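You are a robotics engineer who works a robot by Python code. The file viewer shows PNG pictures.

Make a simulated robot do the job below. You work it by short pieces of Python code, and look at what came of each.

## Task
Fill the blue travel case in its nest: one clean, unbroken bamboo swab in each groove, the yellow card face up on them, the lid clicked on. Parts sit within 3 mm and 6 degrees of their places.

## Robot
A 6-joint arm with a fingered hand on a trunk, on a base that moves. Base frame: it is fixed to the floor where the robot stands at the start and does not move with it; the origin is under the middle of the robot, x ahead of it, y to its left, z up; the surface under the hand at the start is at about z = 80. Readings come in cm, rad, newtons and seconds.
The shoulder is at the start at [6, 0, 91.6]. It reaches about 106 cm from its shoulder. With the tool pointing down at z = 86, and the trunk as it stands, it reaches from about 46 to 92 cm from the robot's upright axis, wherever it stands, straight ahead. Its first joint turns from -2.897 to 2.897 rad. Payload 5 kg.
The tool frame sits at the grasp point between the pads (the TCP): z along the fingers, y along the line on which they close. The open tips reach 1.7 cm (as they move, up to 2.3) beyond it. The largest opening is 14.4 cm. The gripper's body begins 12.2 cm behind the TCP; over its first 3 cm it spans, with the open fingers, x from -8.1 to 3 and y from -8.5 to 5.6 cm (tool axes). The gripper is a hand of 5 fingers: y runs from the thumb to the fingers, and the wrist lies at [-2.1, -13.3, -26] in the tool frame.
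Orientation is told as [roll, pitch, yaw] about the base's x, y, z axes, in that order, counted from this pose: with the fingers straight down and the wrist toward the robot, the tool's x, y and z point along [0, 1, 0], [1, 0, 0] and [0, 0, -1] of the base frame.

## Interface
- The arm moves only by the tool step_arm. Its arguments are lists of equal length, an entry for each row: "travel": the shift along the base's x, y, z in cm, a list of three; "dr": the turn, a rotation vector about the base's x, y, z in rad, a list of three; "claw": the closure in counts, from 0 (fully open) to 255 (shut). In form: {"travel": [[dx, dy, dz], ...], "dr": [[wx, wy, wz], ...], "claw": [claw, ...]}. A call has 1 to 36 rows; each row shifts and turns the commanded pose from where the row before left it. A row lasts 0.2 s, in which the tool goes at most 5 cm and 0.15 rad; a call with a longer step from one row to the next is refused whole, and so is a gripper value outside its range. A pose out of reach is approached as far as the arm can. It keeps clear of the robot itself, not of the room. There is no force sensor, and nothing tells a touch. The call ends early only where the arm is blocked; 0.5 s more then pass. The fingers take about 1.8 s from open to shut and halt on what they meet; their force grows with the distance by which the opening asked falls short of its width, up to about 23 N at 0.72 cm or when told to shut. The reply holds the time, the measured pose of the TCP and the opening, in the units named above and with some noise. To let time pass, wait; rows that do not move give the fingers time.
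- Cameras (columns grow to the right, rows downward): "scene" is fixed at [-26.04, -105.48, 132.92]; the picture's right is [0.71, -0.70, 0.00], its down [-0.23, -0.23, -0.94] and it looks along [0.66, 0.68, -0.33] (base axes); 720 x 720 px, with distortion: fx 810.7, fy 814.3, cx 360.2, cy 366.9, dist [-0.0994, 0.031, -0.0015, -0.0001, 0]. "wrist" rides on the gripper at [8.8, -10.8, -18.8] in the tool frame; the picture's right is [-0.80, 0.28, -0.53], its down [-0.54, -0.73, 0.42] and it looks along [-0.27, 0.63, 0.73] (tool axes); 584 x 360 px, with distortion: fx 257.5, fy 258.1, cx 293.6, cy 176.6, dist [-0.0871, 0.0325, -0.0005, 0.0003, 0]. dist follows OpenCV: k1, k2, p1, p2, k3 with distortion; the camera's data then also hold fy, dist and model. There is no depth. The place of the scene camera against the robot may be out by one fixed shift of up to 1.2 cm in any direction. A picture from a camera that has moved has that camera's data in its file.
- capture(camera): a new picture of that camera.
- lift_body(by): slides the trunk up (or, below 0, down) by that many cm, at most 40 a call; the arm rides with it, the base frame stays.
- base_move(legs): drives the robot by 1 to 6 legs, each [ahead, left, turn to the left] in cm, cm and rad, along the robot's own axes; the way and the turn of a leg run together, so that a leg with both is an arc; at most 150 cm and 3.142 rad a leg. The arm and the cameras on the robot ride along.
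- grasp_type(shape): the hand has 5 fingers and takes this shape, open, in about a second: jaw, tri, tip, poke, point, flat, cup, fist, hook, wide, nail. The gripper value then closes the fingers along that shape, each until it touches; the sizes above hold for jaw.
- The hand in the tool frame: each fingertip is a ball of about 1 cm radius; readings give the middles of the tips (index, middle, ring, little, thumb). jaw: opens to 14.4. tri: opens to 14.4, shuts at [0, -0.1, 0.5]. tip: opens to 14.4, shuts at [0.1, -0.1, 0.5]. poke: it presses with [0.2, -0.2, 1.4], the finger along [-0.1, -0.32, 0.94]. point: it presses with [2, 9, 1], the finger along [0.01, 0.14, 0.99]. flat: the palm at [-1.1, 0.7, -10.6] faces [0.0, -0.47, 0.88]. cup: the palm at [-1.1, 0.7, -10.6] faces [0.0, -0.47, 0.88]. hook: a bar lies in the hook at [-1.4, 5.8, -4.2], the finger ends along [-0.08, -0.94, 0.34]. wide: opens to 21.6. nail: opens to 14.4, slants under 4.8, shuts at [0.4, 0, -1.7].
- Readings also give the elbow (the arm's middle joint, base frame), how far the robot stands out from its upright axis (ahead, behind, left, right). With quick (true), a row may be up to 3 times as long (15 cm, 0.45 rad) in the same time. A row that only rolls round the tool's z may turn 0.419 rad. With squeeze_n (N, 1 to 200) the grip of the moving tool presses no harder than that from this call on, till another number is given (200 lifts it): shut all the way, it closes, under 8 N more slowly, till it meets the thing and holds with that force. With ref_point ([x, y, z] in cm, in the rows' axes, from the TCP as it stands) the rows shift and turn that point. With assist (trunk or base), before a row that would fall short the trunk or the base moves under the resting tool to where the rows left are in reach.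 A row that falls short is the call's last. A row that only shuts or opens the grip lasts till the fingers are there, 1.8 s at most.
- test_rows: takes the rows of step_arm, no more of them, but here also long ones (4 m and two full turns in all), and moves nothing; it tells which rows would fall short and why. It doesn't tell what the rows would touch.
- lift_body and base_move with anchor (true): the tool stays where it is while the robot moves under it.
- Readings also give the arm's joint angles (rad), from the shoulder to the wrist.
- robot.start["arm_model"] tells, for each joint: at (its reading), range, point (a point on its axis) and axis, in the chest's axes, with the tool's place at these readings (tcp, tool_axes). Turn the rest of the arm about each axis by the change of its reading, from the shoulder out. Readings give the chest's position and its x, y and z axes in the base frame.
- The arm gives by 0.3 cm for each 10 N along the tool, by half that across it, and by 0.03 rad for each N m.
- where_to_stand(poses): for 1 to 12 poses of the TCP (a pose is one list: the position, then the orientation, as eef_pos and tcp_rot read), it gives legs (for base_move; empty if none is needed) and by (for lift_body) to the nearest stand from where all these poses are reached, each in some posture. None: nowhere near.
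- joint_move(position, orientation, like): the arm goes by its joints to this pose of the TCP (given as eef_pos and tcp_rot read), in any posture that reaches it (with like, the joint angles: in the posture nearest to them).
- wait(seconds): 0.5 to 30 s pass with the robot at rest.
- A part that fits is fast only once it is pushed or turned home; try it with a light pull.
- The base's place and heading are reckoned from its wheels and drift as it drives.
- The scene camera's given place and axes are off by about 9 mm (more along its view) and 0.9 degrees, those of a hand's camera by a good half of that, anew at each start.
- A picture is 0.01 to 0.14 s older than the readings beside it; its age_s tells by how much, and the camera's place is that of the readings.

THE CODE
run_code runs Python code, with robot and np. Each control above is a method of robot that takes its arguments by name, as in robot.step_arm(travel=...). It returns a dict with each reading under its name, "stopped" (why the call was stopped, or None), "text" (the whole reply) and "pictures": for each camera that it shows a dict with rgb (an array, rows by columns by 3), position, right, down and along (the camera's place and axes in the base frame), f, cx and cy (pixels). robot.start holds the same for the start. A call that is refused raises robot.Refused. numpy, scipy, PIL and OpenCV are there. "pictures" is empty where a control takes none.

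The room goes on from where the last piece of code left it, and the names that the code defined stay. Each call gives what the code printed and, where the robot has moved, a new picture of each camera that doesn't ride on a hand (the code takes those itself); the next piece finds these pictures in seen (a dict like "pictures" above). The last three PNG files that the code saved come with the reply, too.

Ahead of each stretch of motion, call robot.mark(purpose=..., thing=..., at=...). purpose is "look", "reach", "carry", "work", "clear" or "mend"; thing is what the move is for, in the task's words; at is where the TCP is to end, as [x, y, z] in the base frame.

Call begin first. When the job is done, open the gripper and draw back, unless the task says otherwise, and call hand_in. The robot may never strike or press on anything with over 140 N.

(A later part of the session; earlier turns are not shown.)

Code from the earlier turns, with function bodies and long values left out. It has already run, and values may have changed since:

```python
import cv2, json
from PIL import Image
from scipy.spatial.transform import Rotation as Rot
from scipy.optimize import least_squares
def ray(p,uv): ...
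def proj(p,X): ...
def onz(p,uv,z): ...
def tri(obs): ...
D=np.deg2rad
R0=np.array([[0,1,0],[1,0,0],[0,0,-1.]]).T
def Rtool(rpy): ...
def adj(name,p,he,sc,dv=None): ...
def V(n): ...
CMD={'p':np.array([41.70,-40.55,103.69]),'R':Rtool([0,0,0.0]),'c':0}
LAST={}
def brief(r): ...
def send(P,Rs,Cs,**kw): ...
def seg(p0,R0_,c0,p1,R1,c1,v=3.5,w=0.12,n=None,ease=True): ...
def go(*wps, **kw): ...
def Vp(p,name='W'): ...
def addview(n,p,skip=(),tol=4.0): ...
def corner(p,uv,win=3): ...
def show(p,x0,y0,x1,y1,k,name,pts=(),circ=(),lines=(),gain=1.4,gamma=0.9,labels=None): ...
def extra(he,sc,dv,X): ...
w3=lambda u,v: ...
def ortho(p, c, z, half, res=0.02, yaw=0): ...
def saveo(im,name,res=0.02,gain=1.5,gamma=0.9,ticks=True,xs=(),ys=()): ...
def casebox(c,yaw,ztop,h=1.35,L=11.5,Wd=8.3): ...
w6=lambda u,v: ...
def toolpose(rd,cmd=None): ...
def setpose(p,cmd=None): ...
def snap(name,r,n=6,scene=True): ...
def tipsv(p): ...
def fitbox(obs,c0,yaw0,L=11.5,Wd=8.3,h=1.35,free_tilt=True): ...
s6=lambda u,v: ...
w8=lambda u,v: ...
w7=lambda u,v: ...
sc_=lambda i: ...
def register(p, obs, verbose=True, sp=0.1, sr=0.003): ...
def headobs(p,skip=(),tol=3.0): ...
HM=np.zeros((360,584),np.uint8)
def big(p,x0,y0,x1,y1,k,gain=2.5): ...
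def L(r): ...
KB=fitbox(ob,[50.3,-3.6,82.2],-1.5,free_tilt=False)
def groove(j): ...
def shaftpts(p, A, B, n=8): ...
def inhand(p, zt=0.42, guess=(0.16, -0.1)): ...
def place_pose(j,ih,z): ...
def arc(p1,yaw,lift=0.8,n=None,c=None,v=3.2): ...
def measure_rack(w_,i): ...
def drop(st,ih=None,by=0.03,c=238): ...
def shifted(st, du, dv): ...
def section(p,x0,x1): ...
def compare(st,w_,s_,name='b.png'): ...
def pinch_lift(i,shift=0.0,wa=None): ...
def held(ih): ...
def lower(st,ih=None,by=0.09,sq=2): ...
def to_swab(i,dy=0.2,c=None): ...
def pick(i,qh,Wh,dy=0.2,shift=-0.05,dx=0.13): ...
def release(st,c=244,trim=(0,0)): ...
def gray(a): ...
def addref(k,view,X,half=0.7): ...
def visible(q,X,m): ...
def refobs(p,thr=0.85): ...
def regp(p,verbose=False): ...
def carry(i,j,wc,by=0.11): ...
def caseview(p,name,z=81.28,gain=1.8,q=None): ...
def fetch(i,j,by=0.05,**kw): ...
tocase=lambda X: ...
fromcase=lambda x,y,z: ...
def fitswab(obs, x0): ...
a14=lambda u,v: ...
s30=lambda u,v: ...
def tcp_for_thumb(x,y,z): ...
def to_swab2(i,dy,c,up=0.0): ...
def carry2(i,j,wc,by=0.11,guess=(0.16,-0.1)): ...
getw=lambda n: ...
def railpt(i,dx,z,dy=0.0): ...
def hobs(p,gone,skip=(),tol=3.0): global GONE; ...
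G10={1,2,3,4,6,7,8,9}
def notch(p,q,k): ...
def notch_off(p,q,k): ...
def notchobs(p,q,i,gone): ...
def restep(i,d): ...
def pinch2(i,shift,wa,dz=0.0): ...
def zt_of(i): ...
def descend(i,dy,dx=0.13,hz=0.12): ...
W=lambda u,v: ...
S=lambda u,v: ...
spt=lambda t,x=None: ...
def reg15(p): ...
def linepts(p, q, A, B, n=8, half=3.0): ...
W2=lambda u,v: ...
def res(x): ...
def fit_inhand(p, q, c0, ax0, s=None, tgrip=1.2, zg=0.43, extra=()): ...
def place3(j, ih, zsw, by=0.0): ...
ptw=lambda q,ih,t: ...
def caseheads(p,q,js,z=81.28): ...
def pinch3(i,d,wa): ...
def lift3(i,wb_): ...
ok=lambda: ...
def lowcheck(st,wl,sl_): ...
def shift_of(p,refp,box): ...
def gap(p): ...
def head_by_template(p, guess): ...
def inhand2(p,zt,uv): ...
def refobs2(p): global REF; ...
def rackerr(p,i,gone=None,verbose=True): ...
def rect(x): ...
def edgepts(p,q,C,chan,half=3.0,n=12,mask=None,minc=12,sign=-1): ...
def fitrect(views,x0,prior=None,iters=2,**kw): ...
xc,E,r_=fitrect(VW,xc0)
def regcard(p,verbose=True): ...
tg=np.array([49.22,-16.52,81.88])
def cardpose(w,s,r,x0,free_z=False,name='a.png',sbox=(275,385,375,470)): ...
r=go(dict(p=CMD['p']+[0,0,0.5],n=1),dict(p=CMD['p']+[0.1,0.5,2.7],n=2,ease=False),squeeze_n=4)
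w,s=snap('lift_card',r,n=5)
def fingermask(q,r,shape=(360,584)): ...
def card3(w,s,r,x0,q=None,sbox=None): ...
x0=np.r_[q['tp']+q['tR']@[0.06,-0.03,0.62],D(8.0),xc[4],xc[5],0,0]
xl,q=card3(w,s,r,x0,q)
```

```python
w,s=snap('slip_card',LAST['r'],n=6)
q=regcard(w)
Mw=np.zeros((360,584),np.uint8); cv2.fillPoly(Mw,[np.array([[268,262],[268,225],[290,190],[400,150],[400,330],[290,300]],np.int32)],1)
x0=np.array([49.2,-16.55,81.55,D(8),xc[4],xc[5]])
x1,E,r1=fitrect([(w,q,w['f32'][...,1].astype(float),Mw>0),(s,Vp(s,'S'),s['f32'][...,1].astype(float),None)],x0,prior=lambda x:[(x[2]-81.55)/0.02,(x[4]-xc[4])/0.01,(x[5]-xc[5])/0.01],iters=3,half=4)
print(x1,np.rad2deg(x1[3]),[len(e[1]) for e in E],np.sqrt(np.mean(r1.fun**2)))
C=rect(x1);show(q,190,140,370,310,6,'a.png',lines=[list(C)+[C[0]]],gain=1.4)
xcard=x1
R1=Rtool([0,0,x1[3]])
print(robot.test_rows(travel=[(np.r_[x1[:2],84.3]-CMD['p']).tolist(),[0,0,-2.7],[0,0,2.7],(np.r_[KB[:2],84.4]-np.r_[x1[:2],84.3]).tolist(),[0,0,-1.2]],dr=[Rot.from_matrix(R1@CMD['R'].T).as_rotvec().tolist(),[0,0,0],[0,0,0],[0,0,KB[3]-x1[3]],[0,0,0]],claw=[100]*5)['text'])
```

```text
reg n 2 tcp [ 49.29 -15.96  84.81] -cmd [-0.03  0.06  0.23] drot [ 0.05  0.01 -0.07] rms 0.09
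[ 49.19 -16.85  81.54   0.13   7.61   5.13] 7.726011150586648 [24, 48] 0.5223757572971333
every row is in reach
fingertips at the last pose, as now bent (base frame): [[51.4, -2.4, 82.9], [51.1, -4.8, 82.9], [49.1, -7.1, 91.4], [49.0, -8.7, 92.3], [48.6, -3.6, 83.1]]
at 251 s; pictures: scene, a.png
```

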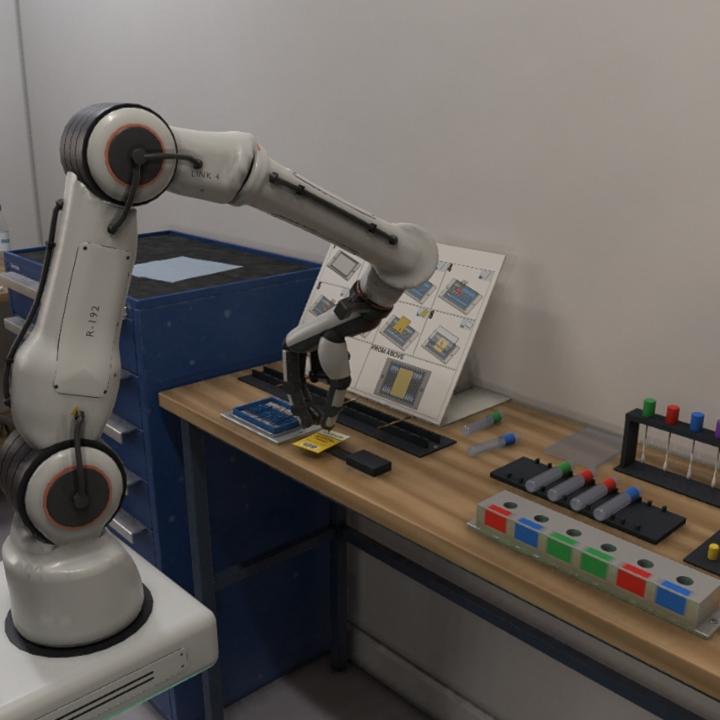

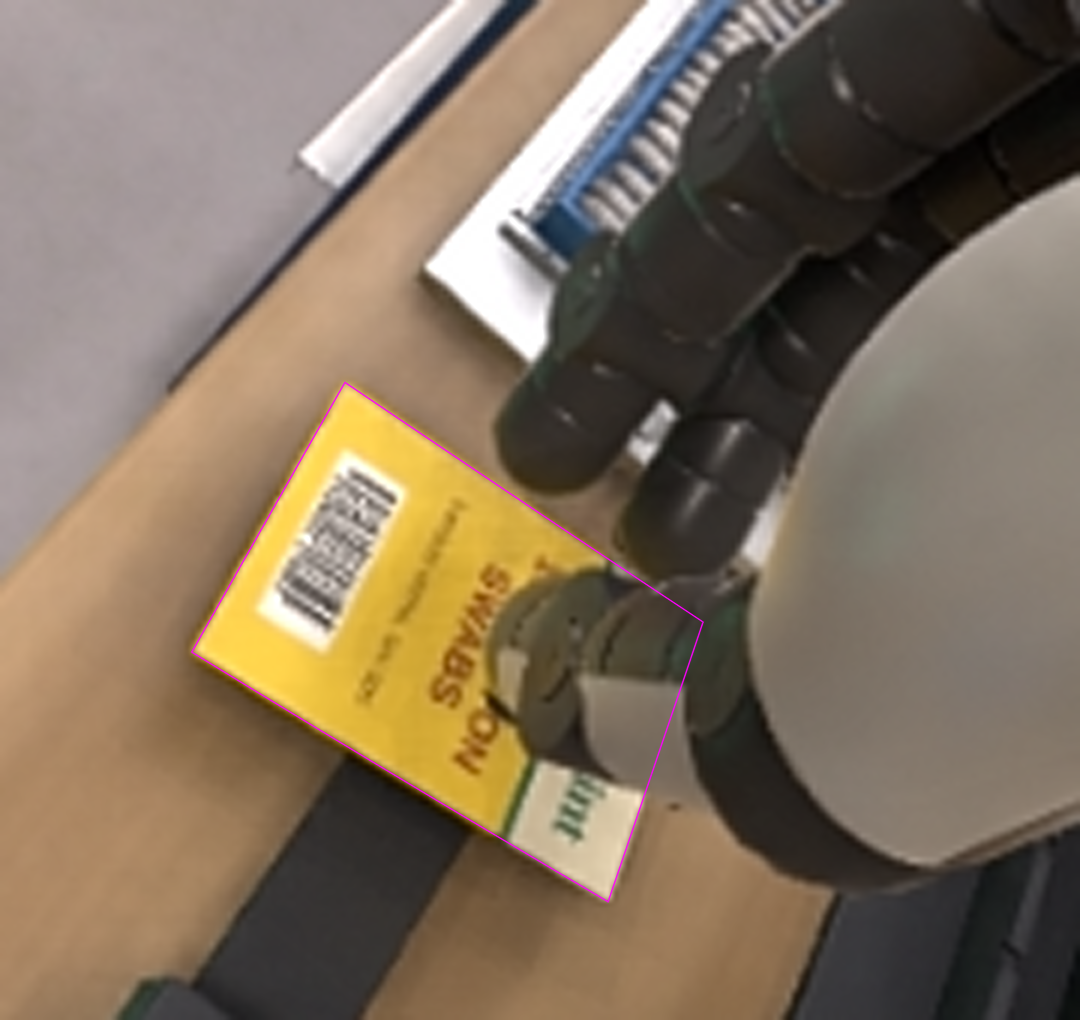

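```python
qs=Vp(s,'S')
Image.fromarray(big(w,255,200,315,275,14,gain=2.6)).save('a.png')
Image.fromarray(big(s,295,400,345,440,22,gain=2.4)).save('b.png')
p=getw('hover_s15'); rackerr(p,15,gone=G10|{10,12,13,14},verbose=False)
a=saveo(ortho(LAST['q'],np.array([44,-17,80.15]),80.15,(2,6),0.012,0),None,res=0.012,gain=1.5)
b=saveo(ortho(q,np.array([44,-17,80.15]),80.15,(2,6),0.012,0),None,res=0.012,gain=1.5)
c=saveo(ortho(qs,np.array([44,-17,80.15]),80.15,(2,6),0.012,0),None,res=0.012,gain=1.5)
Image.fromarray(np.vstack([a,b,c])).save('c.png')
```

```text
['s15f', 's17b', 's17f', 's18b', 's18f', 'b16']
at 251 s; pictures: a.png, b.png, c.png
```

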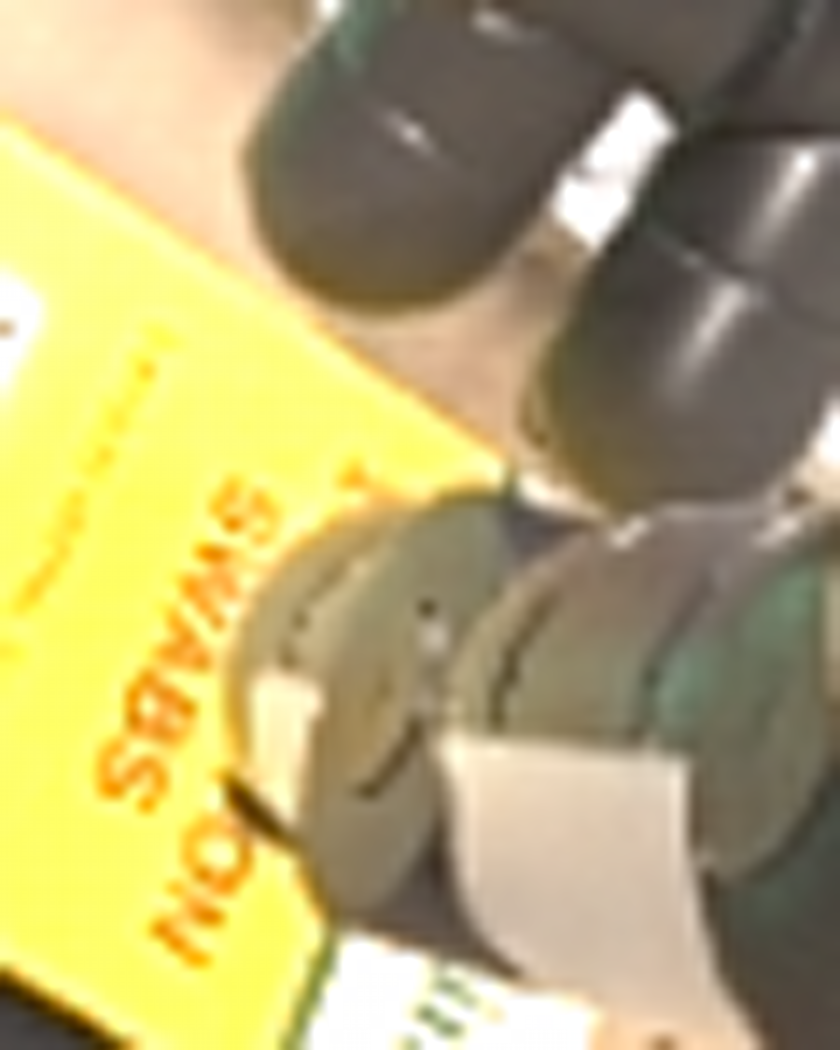

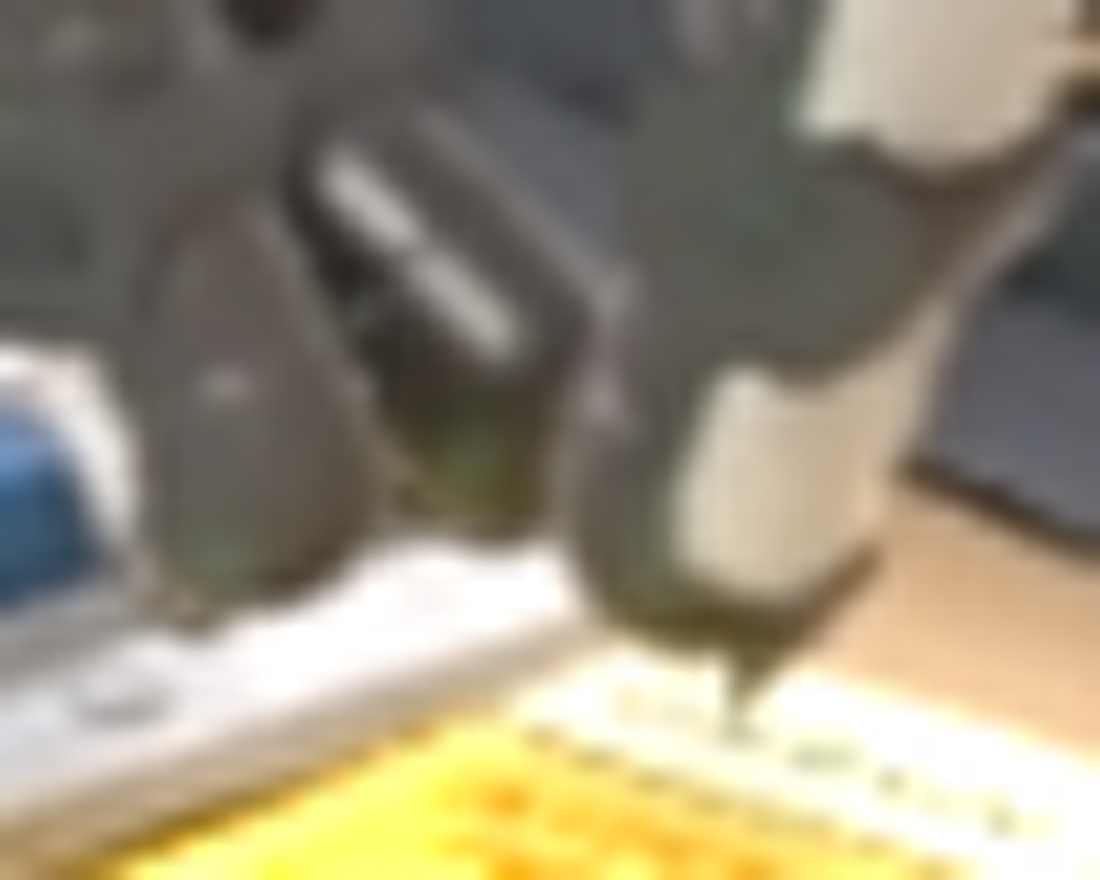

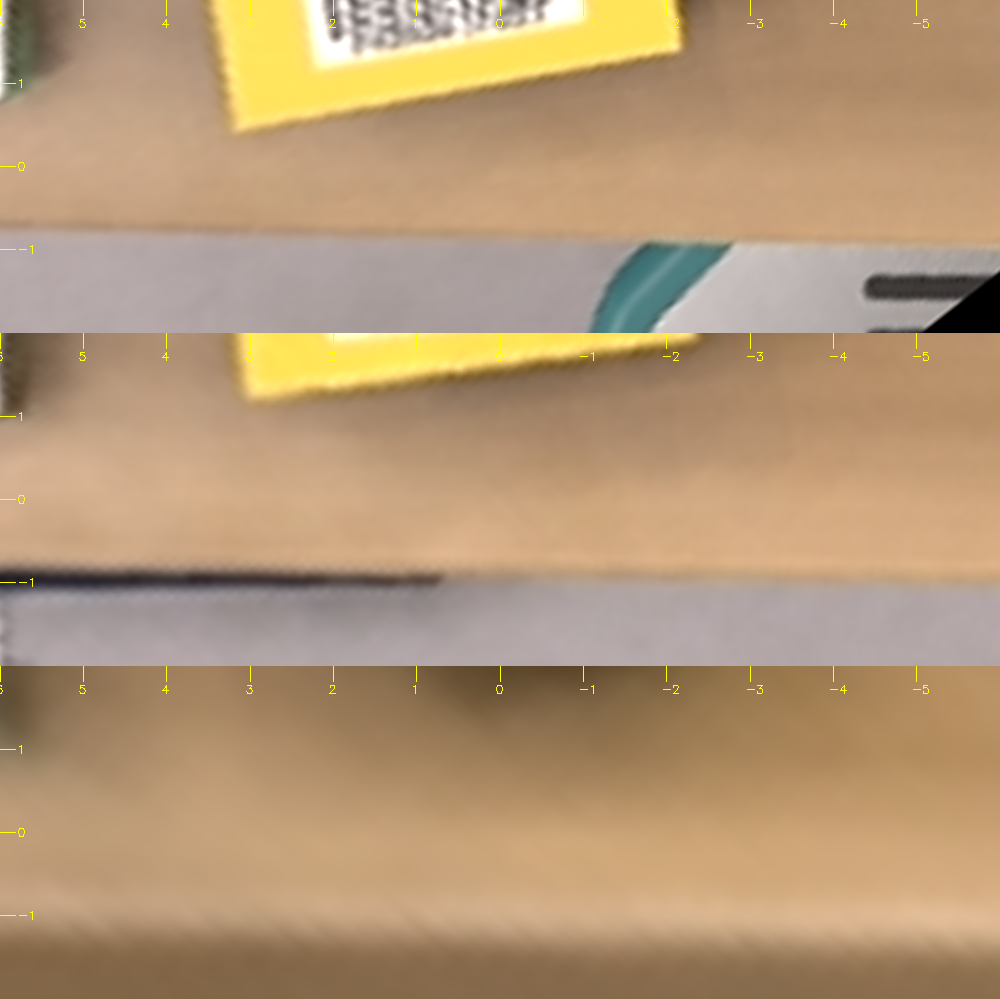

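```python
T=lambda X:(X-q['tp'])@q['tR']
Wp=lambda u,v:np.array([255+u/14-.5,200+v/14-.5]); Sp=lambda u,v:np.array([295+u/22-.5,400+v/22-.5])
X,e=tri([(q,Wp(226,775)),(qs,Sp(735,725))]); print('nail corner',T(X),e)
X,e=tri([(q,Wp(385,170)),(qs,Sp(255,480))]); print('index ball',T(X),e, 'r',135/14*np.linalg.norm(X-q['position'])/257.5)
X,e=tri([(q,Wp(420,700)),(qs,Sp(715,505))]); print('thumb ball',T(X),e,'r',195/14*np.linalg.norm(X-q['position'])/257.5)
X,e=tri([(q,Wp(675,385)),(qs,Sp(490,420))]); print('middle ball',T(X),e)
```

```text
nail corner [ 0.32 -2.24  1.67] [array([-0. , -0.1]), array([0.1, 0. ])]
index ball [1.24 1.32 0.41] [array([-0. ,  0.5]), array([-0.3, -0.1])] r 0.8894011200340988
thumb ball [-0.15 -1.76  0.33] [array([-0.1, -0.6]), array([0.3, 0. ])] r 1.2286144390786693
middle ball [-1.47  1.41  0.86] [array([0. , 0.4]), array([-0.2, -0.1])]
at 251 s; pictures: none, as the robot has not moved
```

```python
yw=xcard[3]; uy=np.array([np.cos(yw),np.sin(yw),0])
RC=Rtool([0,D(-0.7),yw])
cen=np.r_[xcard[:2],0]+uy*0.28
robot.mark(purpose='mend',thing='yellow card',at=[round(cen[0],2),round(cen[1],2),81.9])
r=go(dict(p=cen+[0,0,84.0],R=RC,c=104,w=0.14),squeeze_n=8); print(r['fingertips'],r['width'],r['joint angles'] if 'joint angles' in r else '')
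w,s=snap('hover_card2',r,n=6)
Image.fromarray(big(w,0,0,584,360,2,gain=1.6)).save('c.png')
def regtable(p,verbose=True):
    # no hand mask for this grip: take the landmarks that match well
    global HM
    H=HM; HM=np.zeros_like(H)
    try: ob=[o for o in refobs(p,thr=0.85) if not o[2].startswith('card')]+refobs2(p)
    finally: HM=H
    if verbose: print([o[2] for o in ob])
    return register(p,ob,verbose=verbose) if len(ob)>=2 else Vp(p)
q=regtable(w)
C=rect(xcard);tips=[q['tp']+q['tR']@np.array(t) for t in np.array(r['fingertips'])[[0,1,4]]]
show(q,180,130,380,330,5,'a.png',circ=[(t,1.0) for t in tips],lines=[list(C)+[C[0]]],gain=1.5)
show(Vp(s,'S'),270,385,370,470,11,'b.png',circ=[(t,1.0) for t in tips],lines=[list(C)+[C[0]]],gain=1.8)
```

```text
t 254.5 pos [49.43, -16.89, 84.13] rot [0.001, -0.012, 0.136] w 8.34 stop None | cmd [ 49.47 -16.81  84.  ] [0.0, -0.012, 0.135]
[[1.18, 5.3, 0.58], [-1.23, 5.17, 0.48], [-3.47, -0.99, -7.94], [-5.13, -1.09, -8.8], [-0.01, -5.44, 0.42]] 8.34 [-0.051, -0.326, 0.0, 2.398, 0.012, 0.483, -0.314]
['nestFL', 'nestFR', 'scrL', 'kFL', 'nestBL', 'b16']
reg n 6 tcp [ 49.48 -16.77  84.22] -cmd [0.01 0.04 0.22] drot [ 0.05 -0.06  0.04] rms 0.26
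at 254 s; pictures: scene, c.png, a.png, b.png
```

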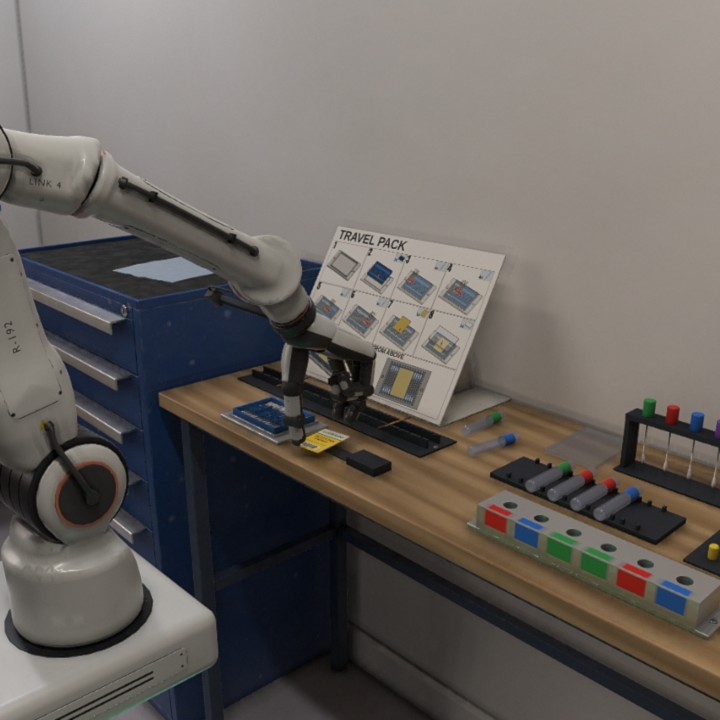

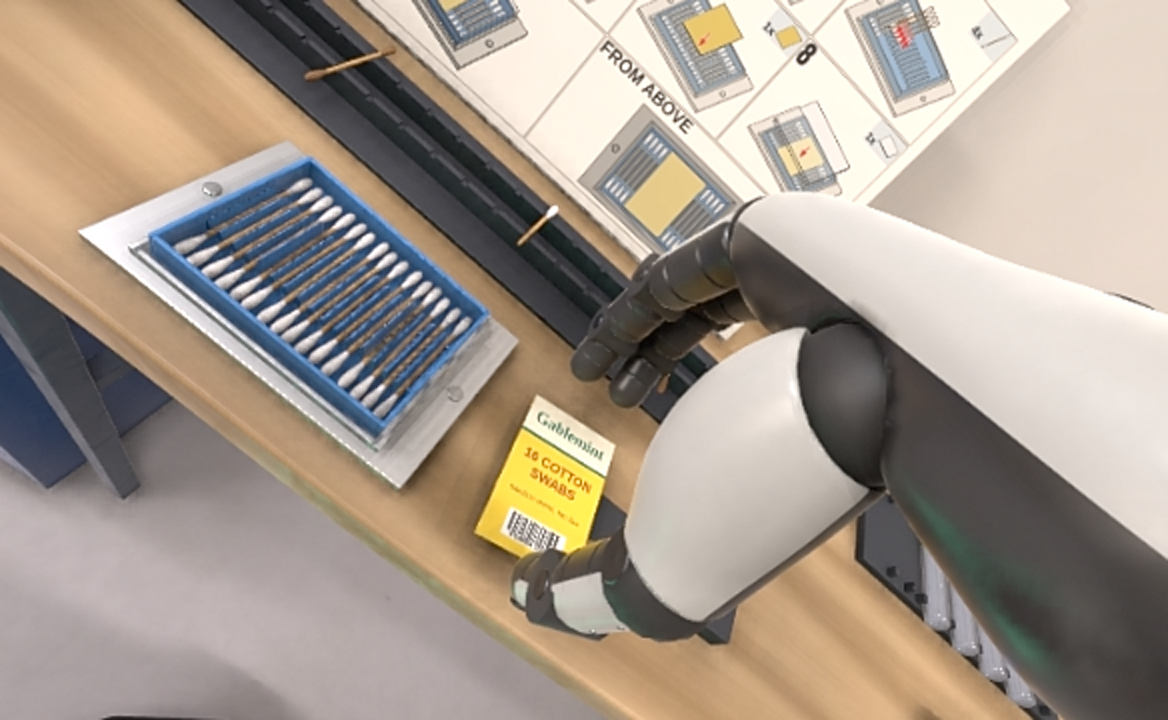

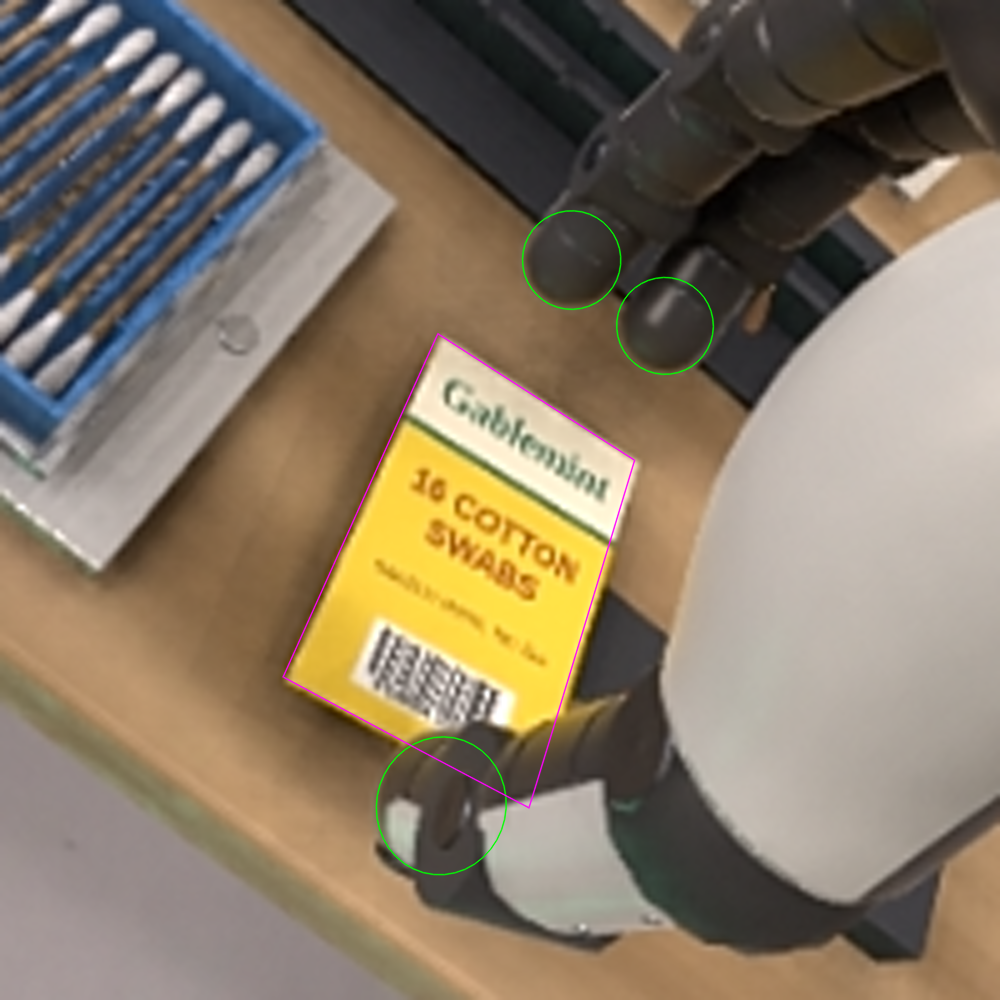

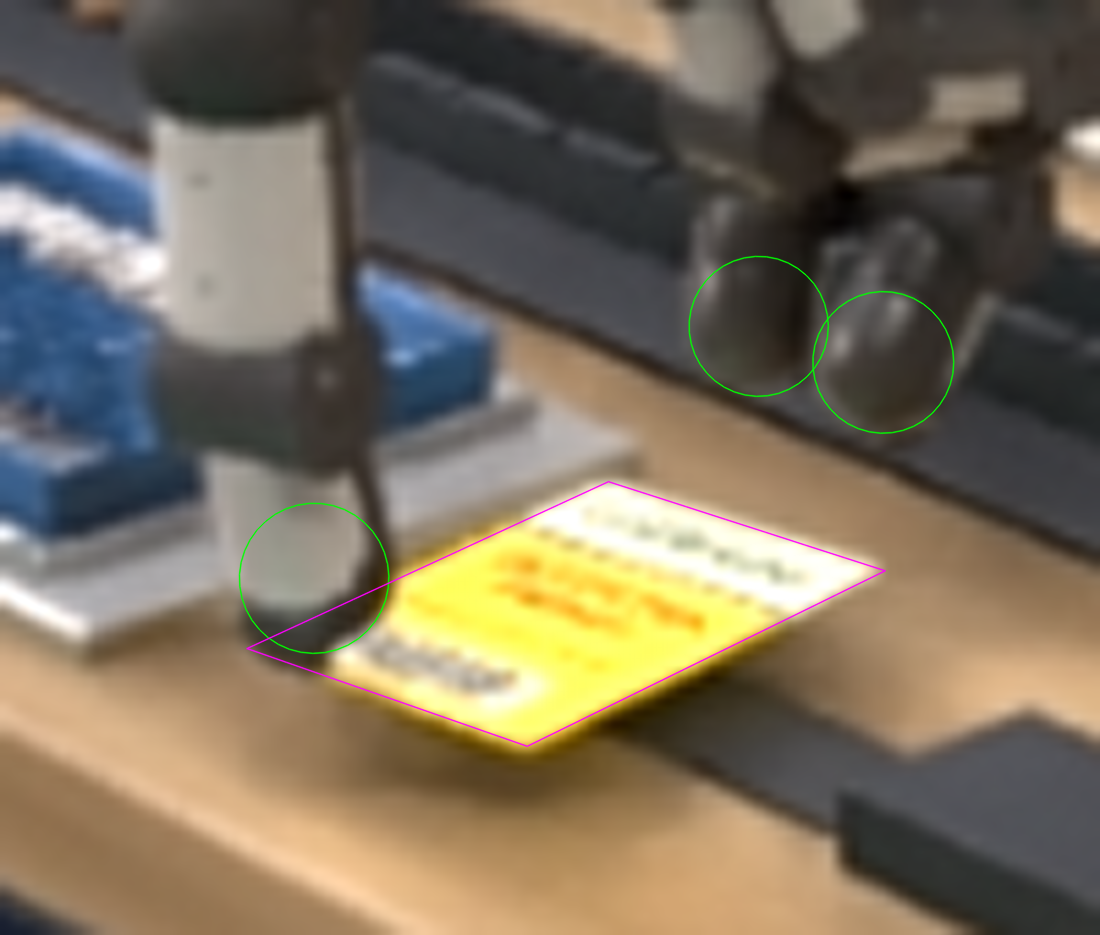

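```python
tg=cen+[-0.04,-0.03,81.60]
r=go(dict(p=tg+[0,0,1.1],n=1),dict(p=tg,n=3),squeeze_n=8); print(r['fingertips'],r['width'])
w,s=snap('at_card2',r,n=6)
def viewcard(w,s,r,x,sbox=(270,385,370,470)):
    q=regtable(w)
    C=rect(x);tips=[q['tp']+q['tR']@np.array(t) for t in np.array(r['fingertips'])[[0,1,4]]]
    print('tips z',[round(t[2],2) for t in tips],'card in tool',(x[:3]-q['tp'])@q['tR'])
    show(q,180,130,380,330,5,'a.png',circ=[(t,1.0) for t in tips],lines=[list(C)+[C[0]]],gain=1.5)
    show(Vp(s,'S'),*sbox,11,'b.png',circ=[(t,1.0) for t in tips],lines=[list(C)+[C[0]]],gain=1.8)
    return q
q=viewcard(w,s,r,xcard)
```

```text
t 255.7 pos [49.34, -16.84, 81.81] rot [0.001, -0.012, 0.136] w 8.34 stop None | cmd [ 49.43 -16.84  81.6 ] [0.0, -0.012, 0.135]
[[1.18, 5.3, 0.58], [-1.23, 5.17, 0.48], [-3.47, -0.99, -7.94], [-5.13, -1.09, -8.8], [-0.01, -5.44, 0.42]] 8.34
['nestFL', 'nestFR', 'scrL', 'kFL']
reg n 4 tcp [ 49.43 -16.82  81.84] -cmd [0.   0.03 0.24] drot [-0.01  0.01  0.16] rms 0.22
tips z [np.float64(81.33), np.float64(81.42), np.float64(81.36)] card in tool [ 0.   -0.25  0.3 ]
at 256 s; pictures: scene, a.png, b.png
```

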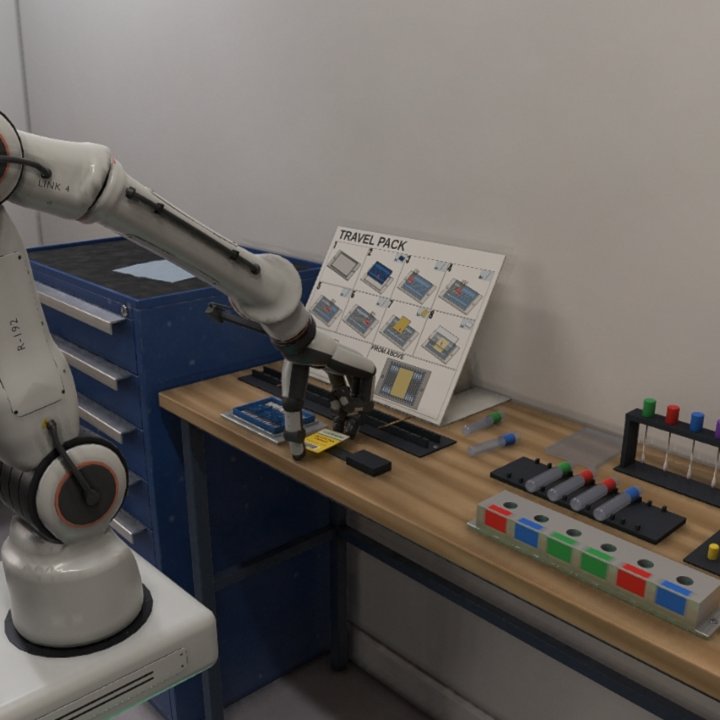

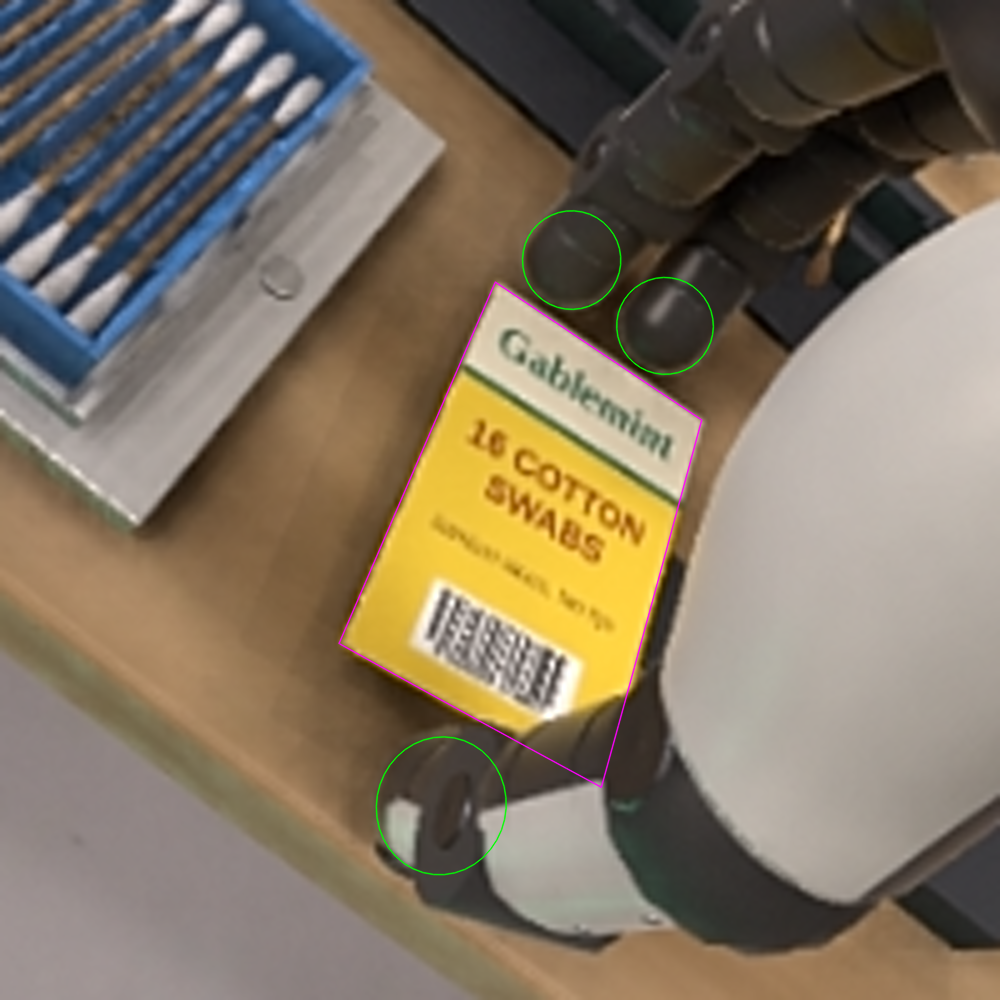

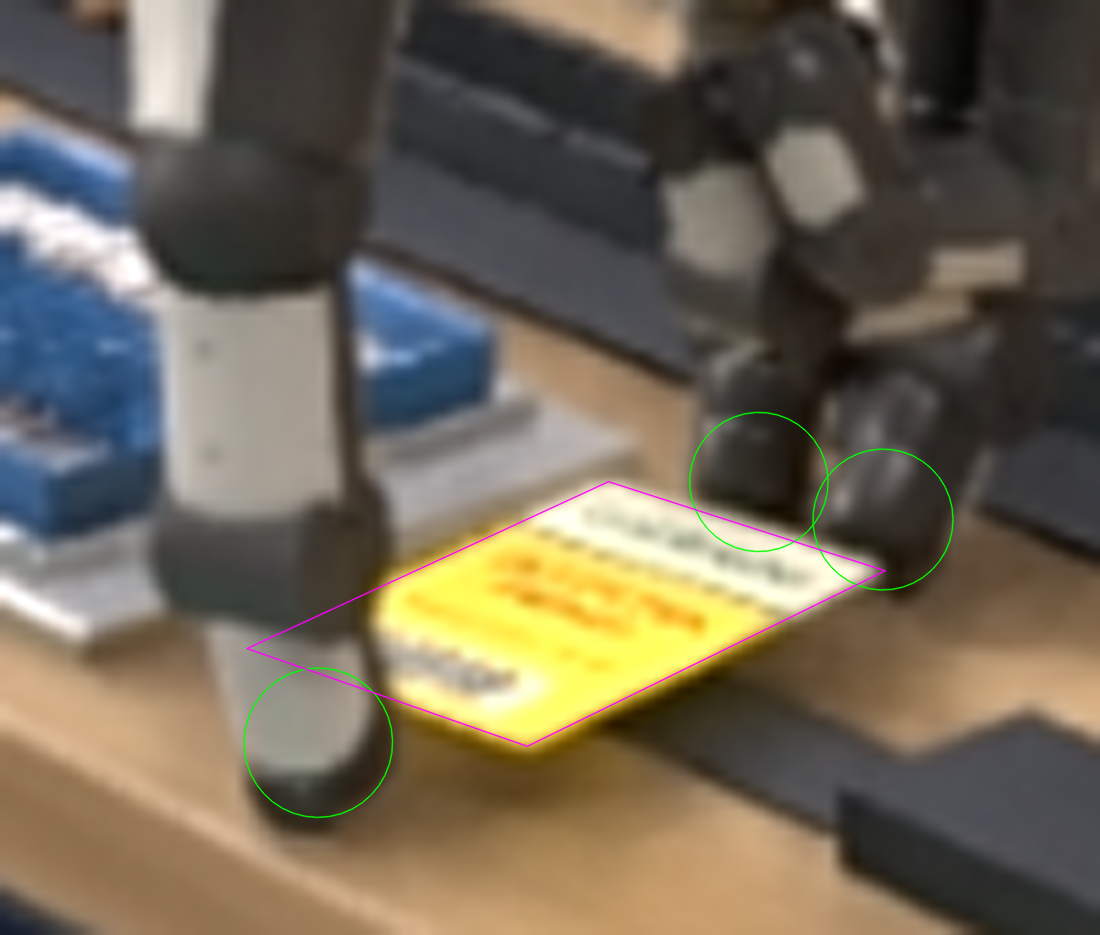

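```python
r=go(dict(c=135,n=1),dict(n=1),squeeze_n=3); print(r['fingertips'],r['width'])
w,s=snap('grip_card2',r,n=5)
def card3(w,s,r,x0,q=None,sz=0.1,st_=0.05):
    q=q or regtable(w); qs=Vp(s,'S')
    tips=[q['tp']+q['tR']@np.array(t) for t in np.array(r['fingertips'])[[0,1,4]]]
    Mw=fingermask(q,r).astype(np.uint8); cv2.fillPoly(Mw,[np.array([[256,285],[262,275],[285,272],[308,266],[314,235],[330,200],[400,195],[400,330],[256,330]],np.int32)],1)
    Ms=np.zeros((720,720),np.uint8)
    for t in tips[2:]:
        a,b=proj(qs,[t,t+[0,0,5]]);cv2.line(Ms,tuple(a.astype(int)),tuple(b.astype(int)),1,9)
    ch=lambda p:p['f32'][...,0].astype(float)
    x,E,r1=fitrect([(w,q,ch(w),Mw>0),(s,qs,ch(s),Ms>0)],x0,prior=lambda x:[(x[4]-xc[4])/0.01,(x[5]-xc[5])/0.01,(x[2]-x0[2])/sz,(x[6]-x0[6])/st_,(x[7]-x0[7])/st_],minc=20,iters=3,half=4)
    yaw=Rot.from_matrix(q['tR']@R0.T).as_euler('xyz',degrees=True)[2]
    print('card',x[:3],'yaw',np.rad2deg(x[3]).round(2),'tilt',np.rad2deg(x[6:]).round(1),[len(e[1]) for e in E],np.sqrt(np.mean(r1.fun**2)).round(2))
    print('in tool',(x[:3]-q['tp'])@q['tR'],(np.rad2deg(x[3])-yaw).round(2))
    C=rect(x);show(q,180,130,380,330,5,'a.png',pts=[onz(q,u,x[2])[0] for e,u in E[0][1]],lines=[list(C)+[C[0]]],gain=1.4)
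    u=proj(qs,x[:3])[0].astype(int);show(qs,u[0]-50,u[1]-45,u[0]+50,u[1]+40,11,'b.png',pts=[onz(qs,u,x[2])[0] for e,u in E[1][1]],lines=[list(C)+[C[0]]],gain=1.6)
    return x,q
xg,q=card3(w,s,r,np.r_[xcard[:3]+uy*0.15,xcard[3:],0,0])
```

```text
t 257.2 pos [49.34, -16.83, 81.84] rot [0.001, -0.012, 0.136] w 6.66 stop None | cmd [ 49.43 -16.84  81.6 ] [0.0, -0.012, 0.135]
[[1.3, 4.4, 0.56], [-1.18, 4.24, 0.49], [-3.55, -0.84, -8.48], [-5.24, -0.98, -9.38], [-0.01, -4.29, 0.35]] 6.66
['nestFL', 'nestFR', 'scrL', 'kFL']
reg n 4 tcp [ 49.43 -16.77  81.86] -cmd [0.   0.08 0.26] drot [-0.01 -0.    0.17] rms 0.32
card [ 49.5  -16.39  81.84] yaw 11.01 tilt [ 3.3 -5.5] [17, 28] 3.21
in tool [0.36 0.12 0.02] 3.05
at 257 s; pictures: scene, a.png, b.png
```

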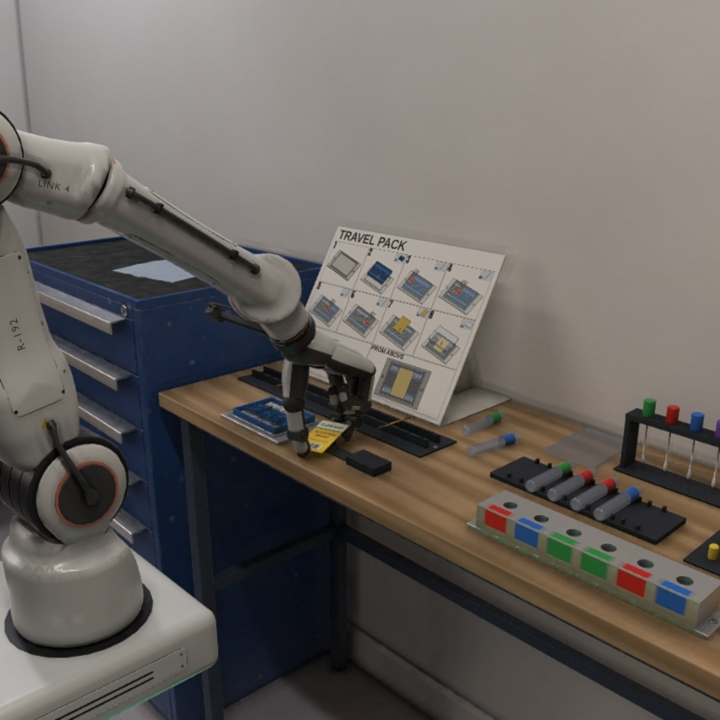

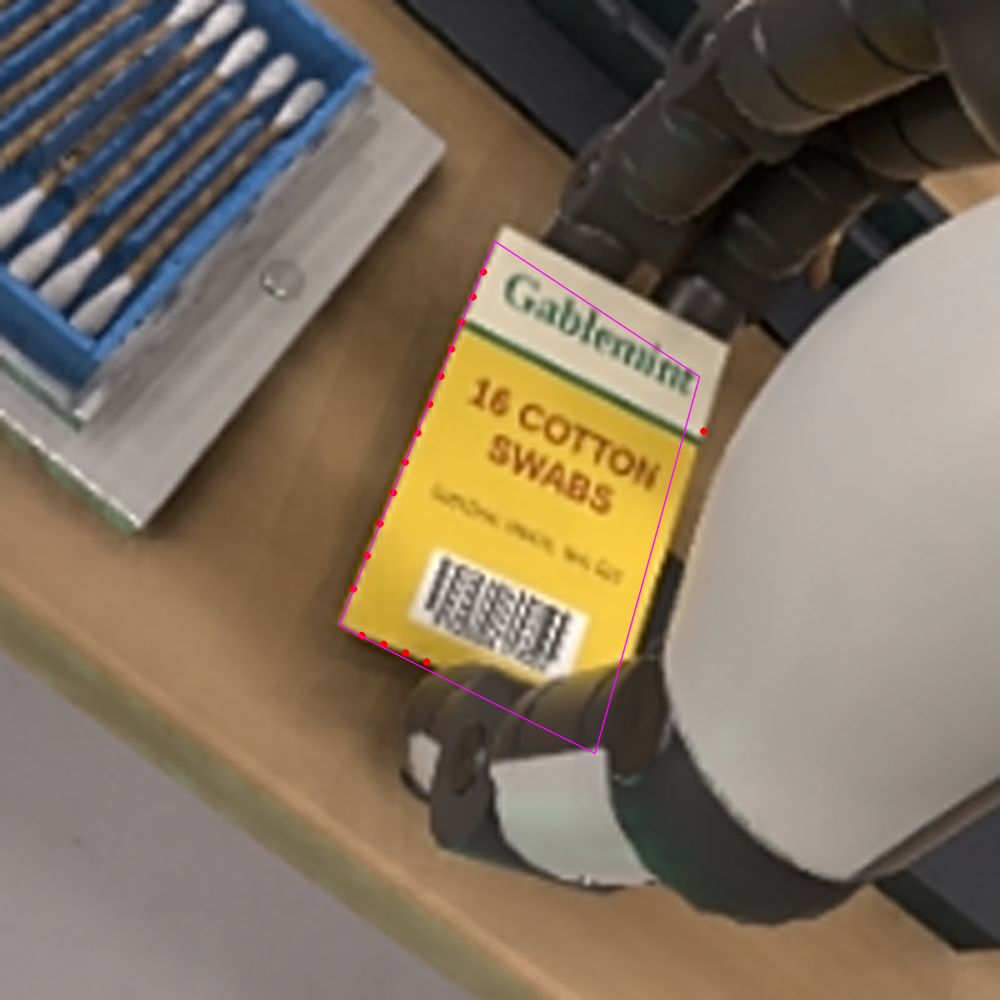

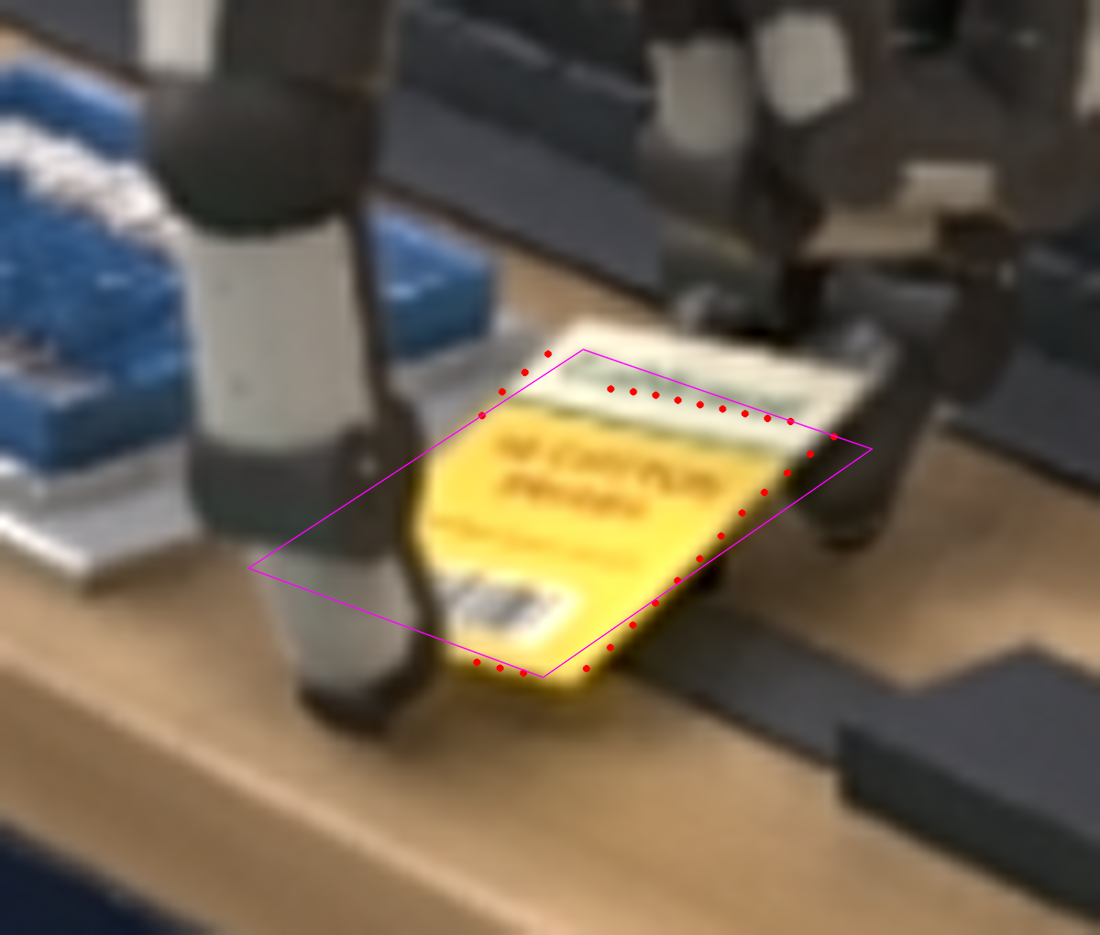

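```python
qs=Vp(s,'S');u=proj(qs,xg[:3])[0].astype(int)
Wp=lambda a,b:np.array([180+a/5-.5,130+b/5-.5]); Sp=lambda a,b:np.array([u[0]-50+a/11-.5,u[1]-45+b/11-.5])
ob=[(q,3,Wp(502,224)),(q,2,Wp(727,346)),(q,0,Wp(340,627)),(qs,3,Sp(580,320)),(qs,2,Sp(882,372)),(qs,1,Sp(572,688))]
f=lambda x:np.r_[np.concatenate([proj(qq,rect(x)[k])[0]-uv for qq,k,uv in ob]),(x[4:6]-xc[4:6])/0.01]
rr=least_squares(f,xg);print(rr.fun.round(1))
xg,q=card3(w,s,r,rr.x,q,sz=0.3,st_=0.2)
print(rect(xg));print('in tool',(rect(xg)-q['tp'])@q['tR'])
```

```text
[ 0.   0.2  0.2  0.  -0.1 -0.2 -0.  -0.1 -0.7  0.4  0.6 -0.2  0.  -0. ]
card [ 49.76 -16.41  81.96] yaw 13.58 tilt [ -3.  -14.7] [16, 32] 0.22
in tool [ 0.31  0.38 -0.1 ] 5.61
[[ 45.62 -14.77  80.86]
 [ 46.76 -19.77  81.12]
 [ 53.91 -18.04  83.05]
 [ 52.77 -13.05  82.8 ]]
in tool [[ 2.5  -3.51  0.96]
 [-2.6  -3.08  0.7 ]
 [-1.88  4.27 -1.15]
 [ 3.22  3.83 -0.89]]
at 257 s; pictures: a.png, b.png
```

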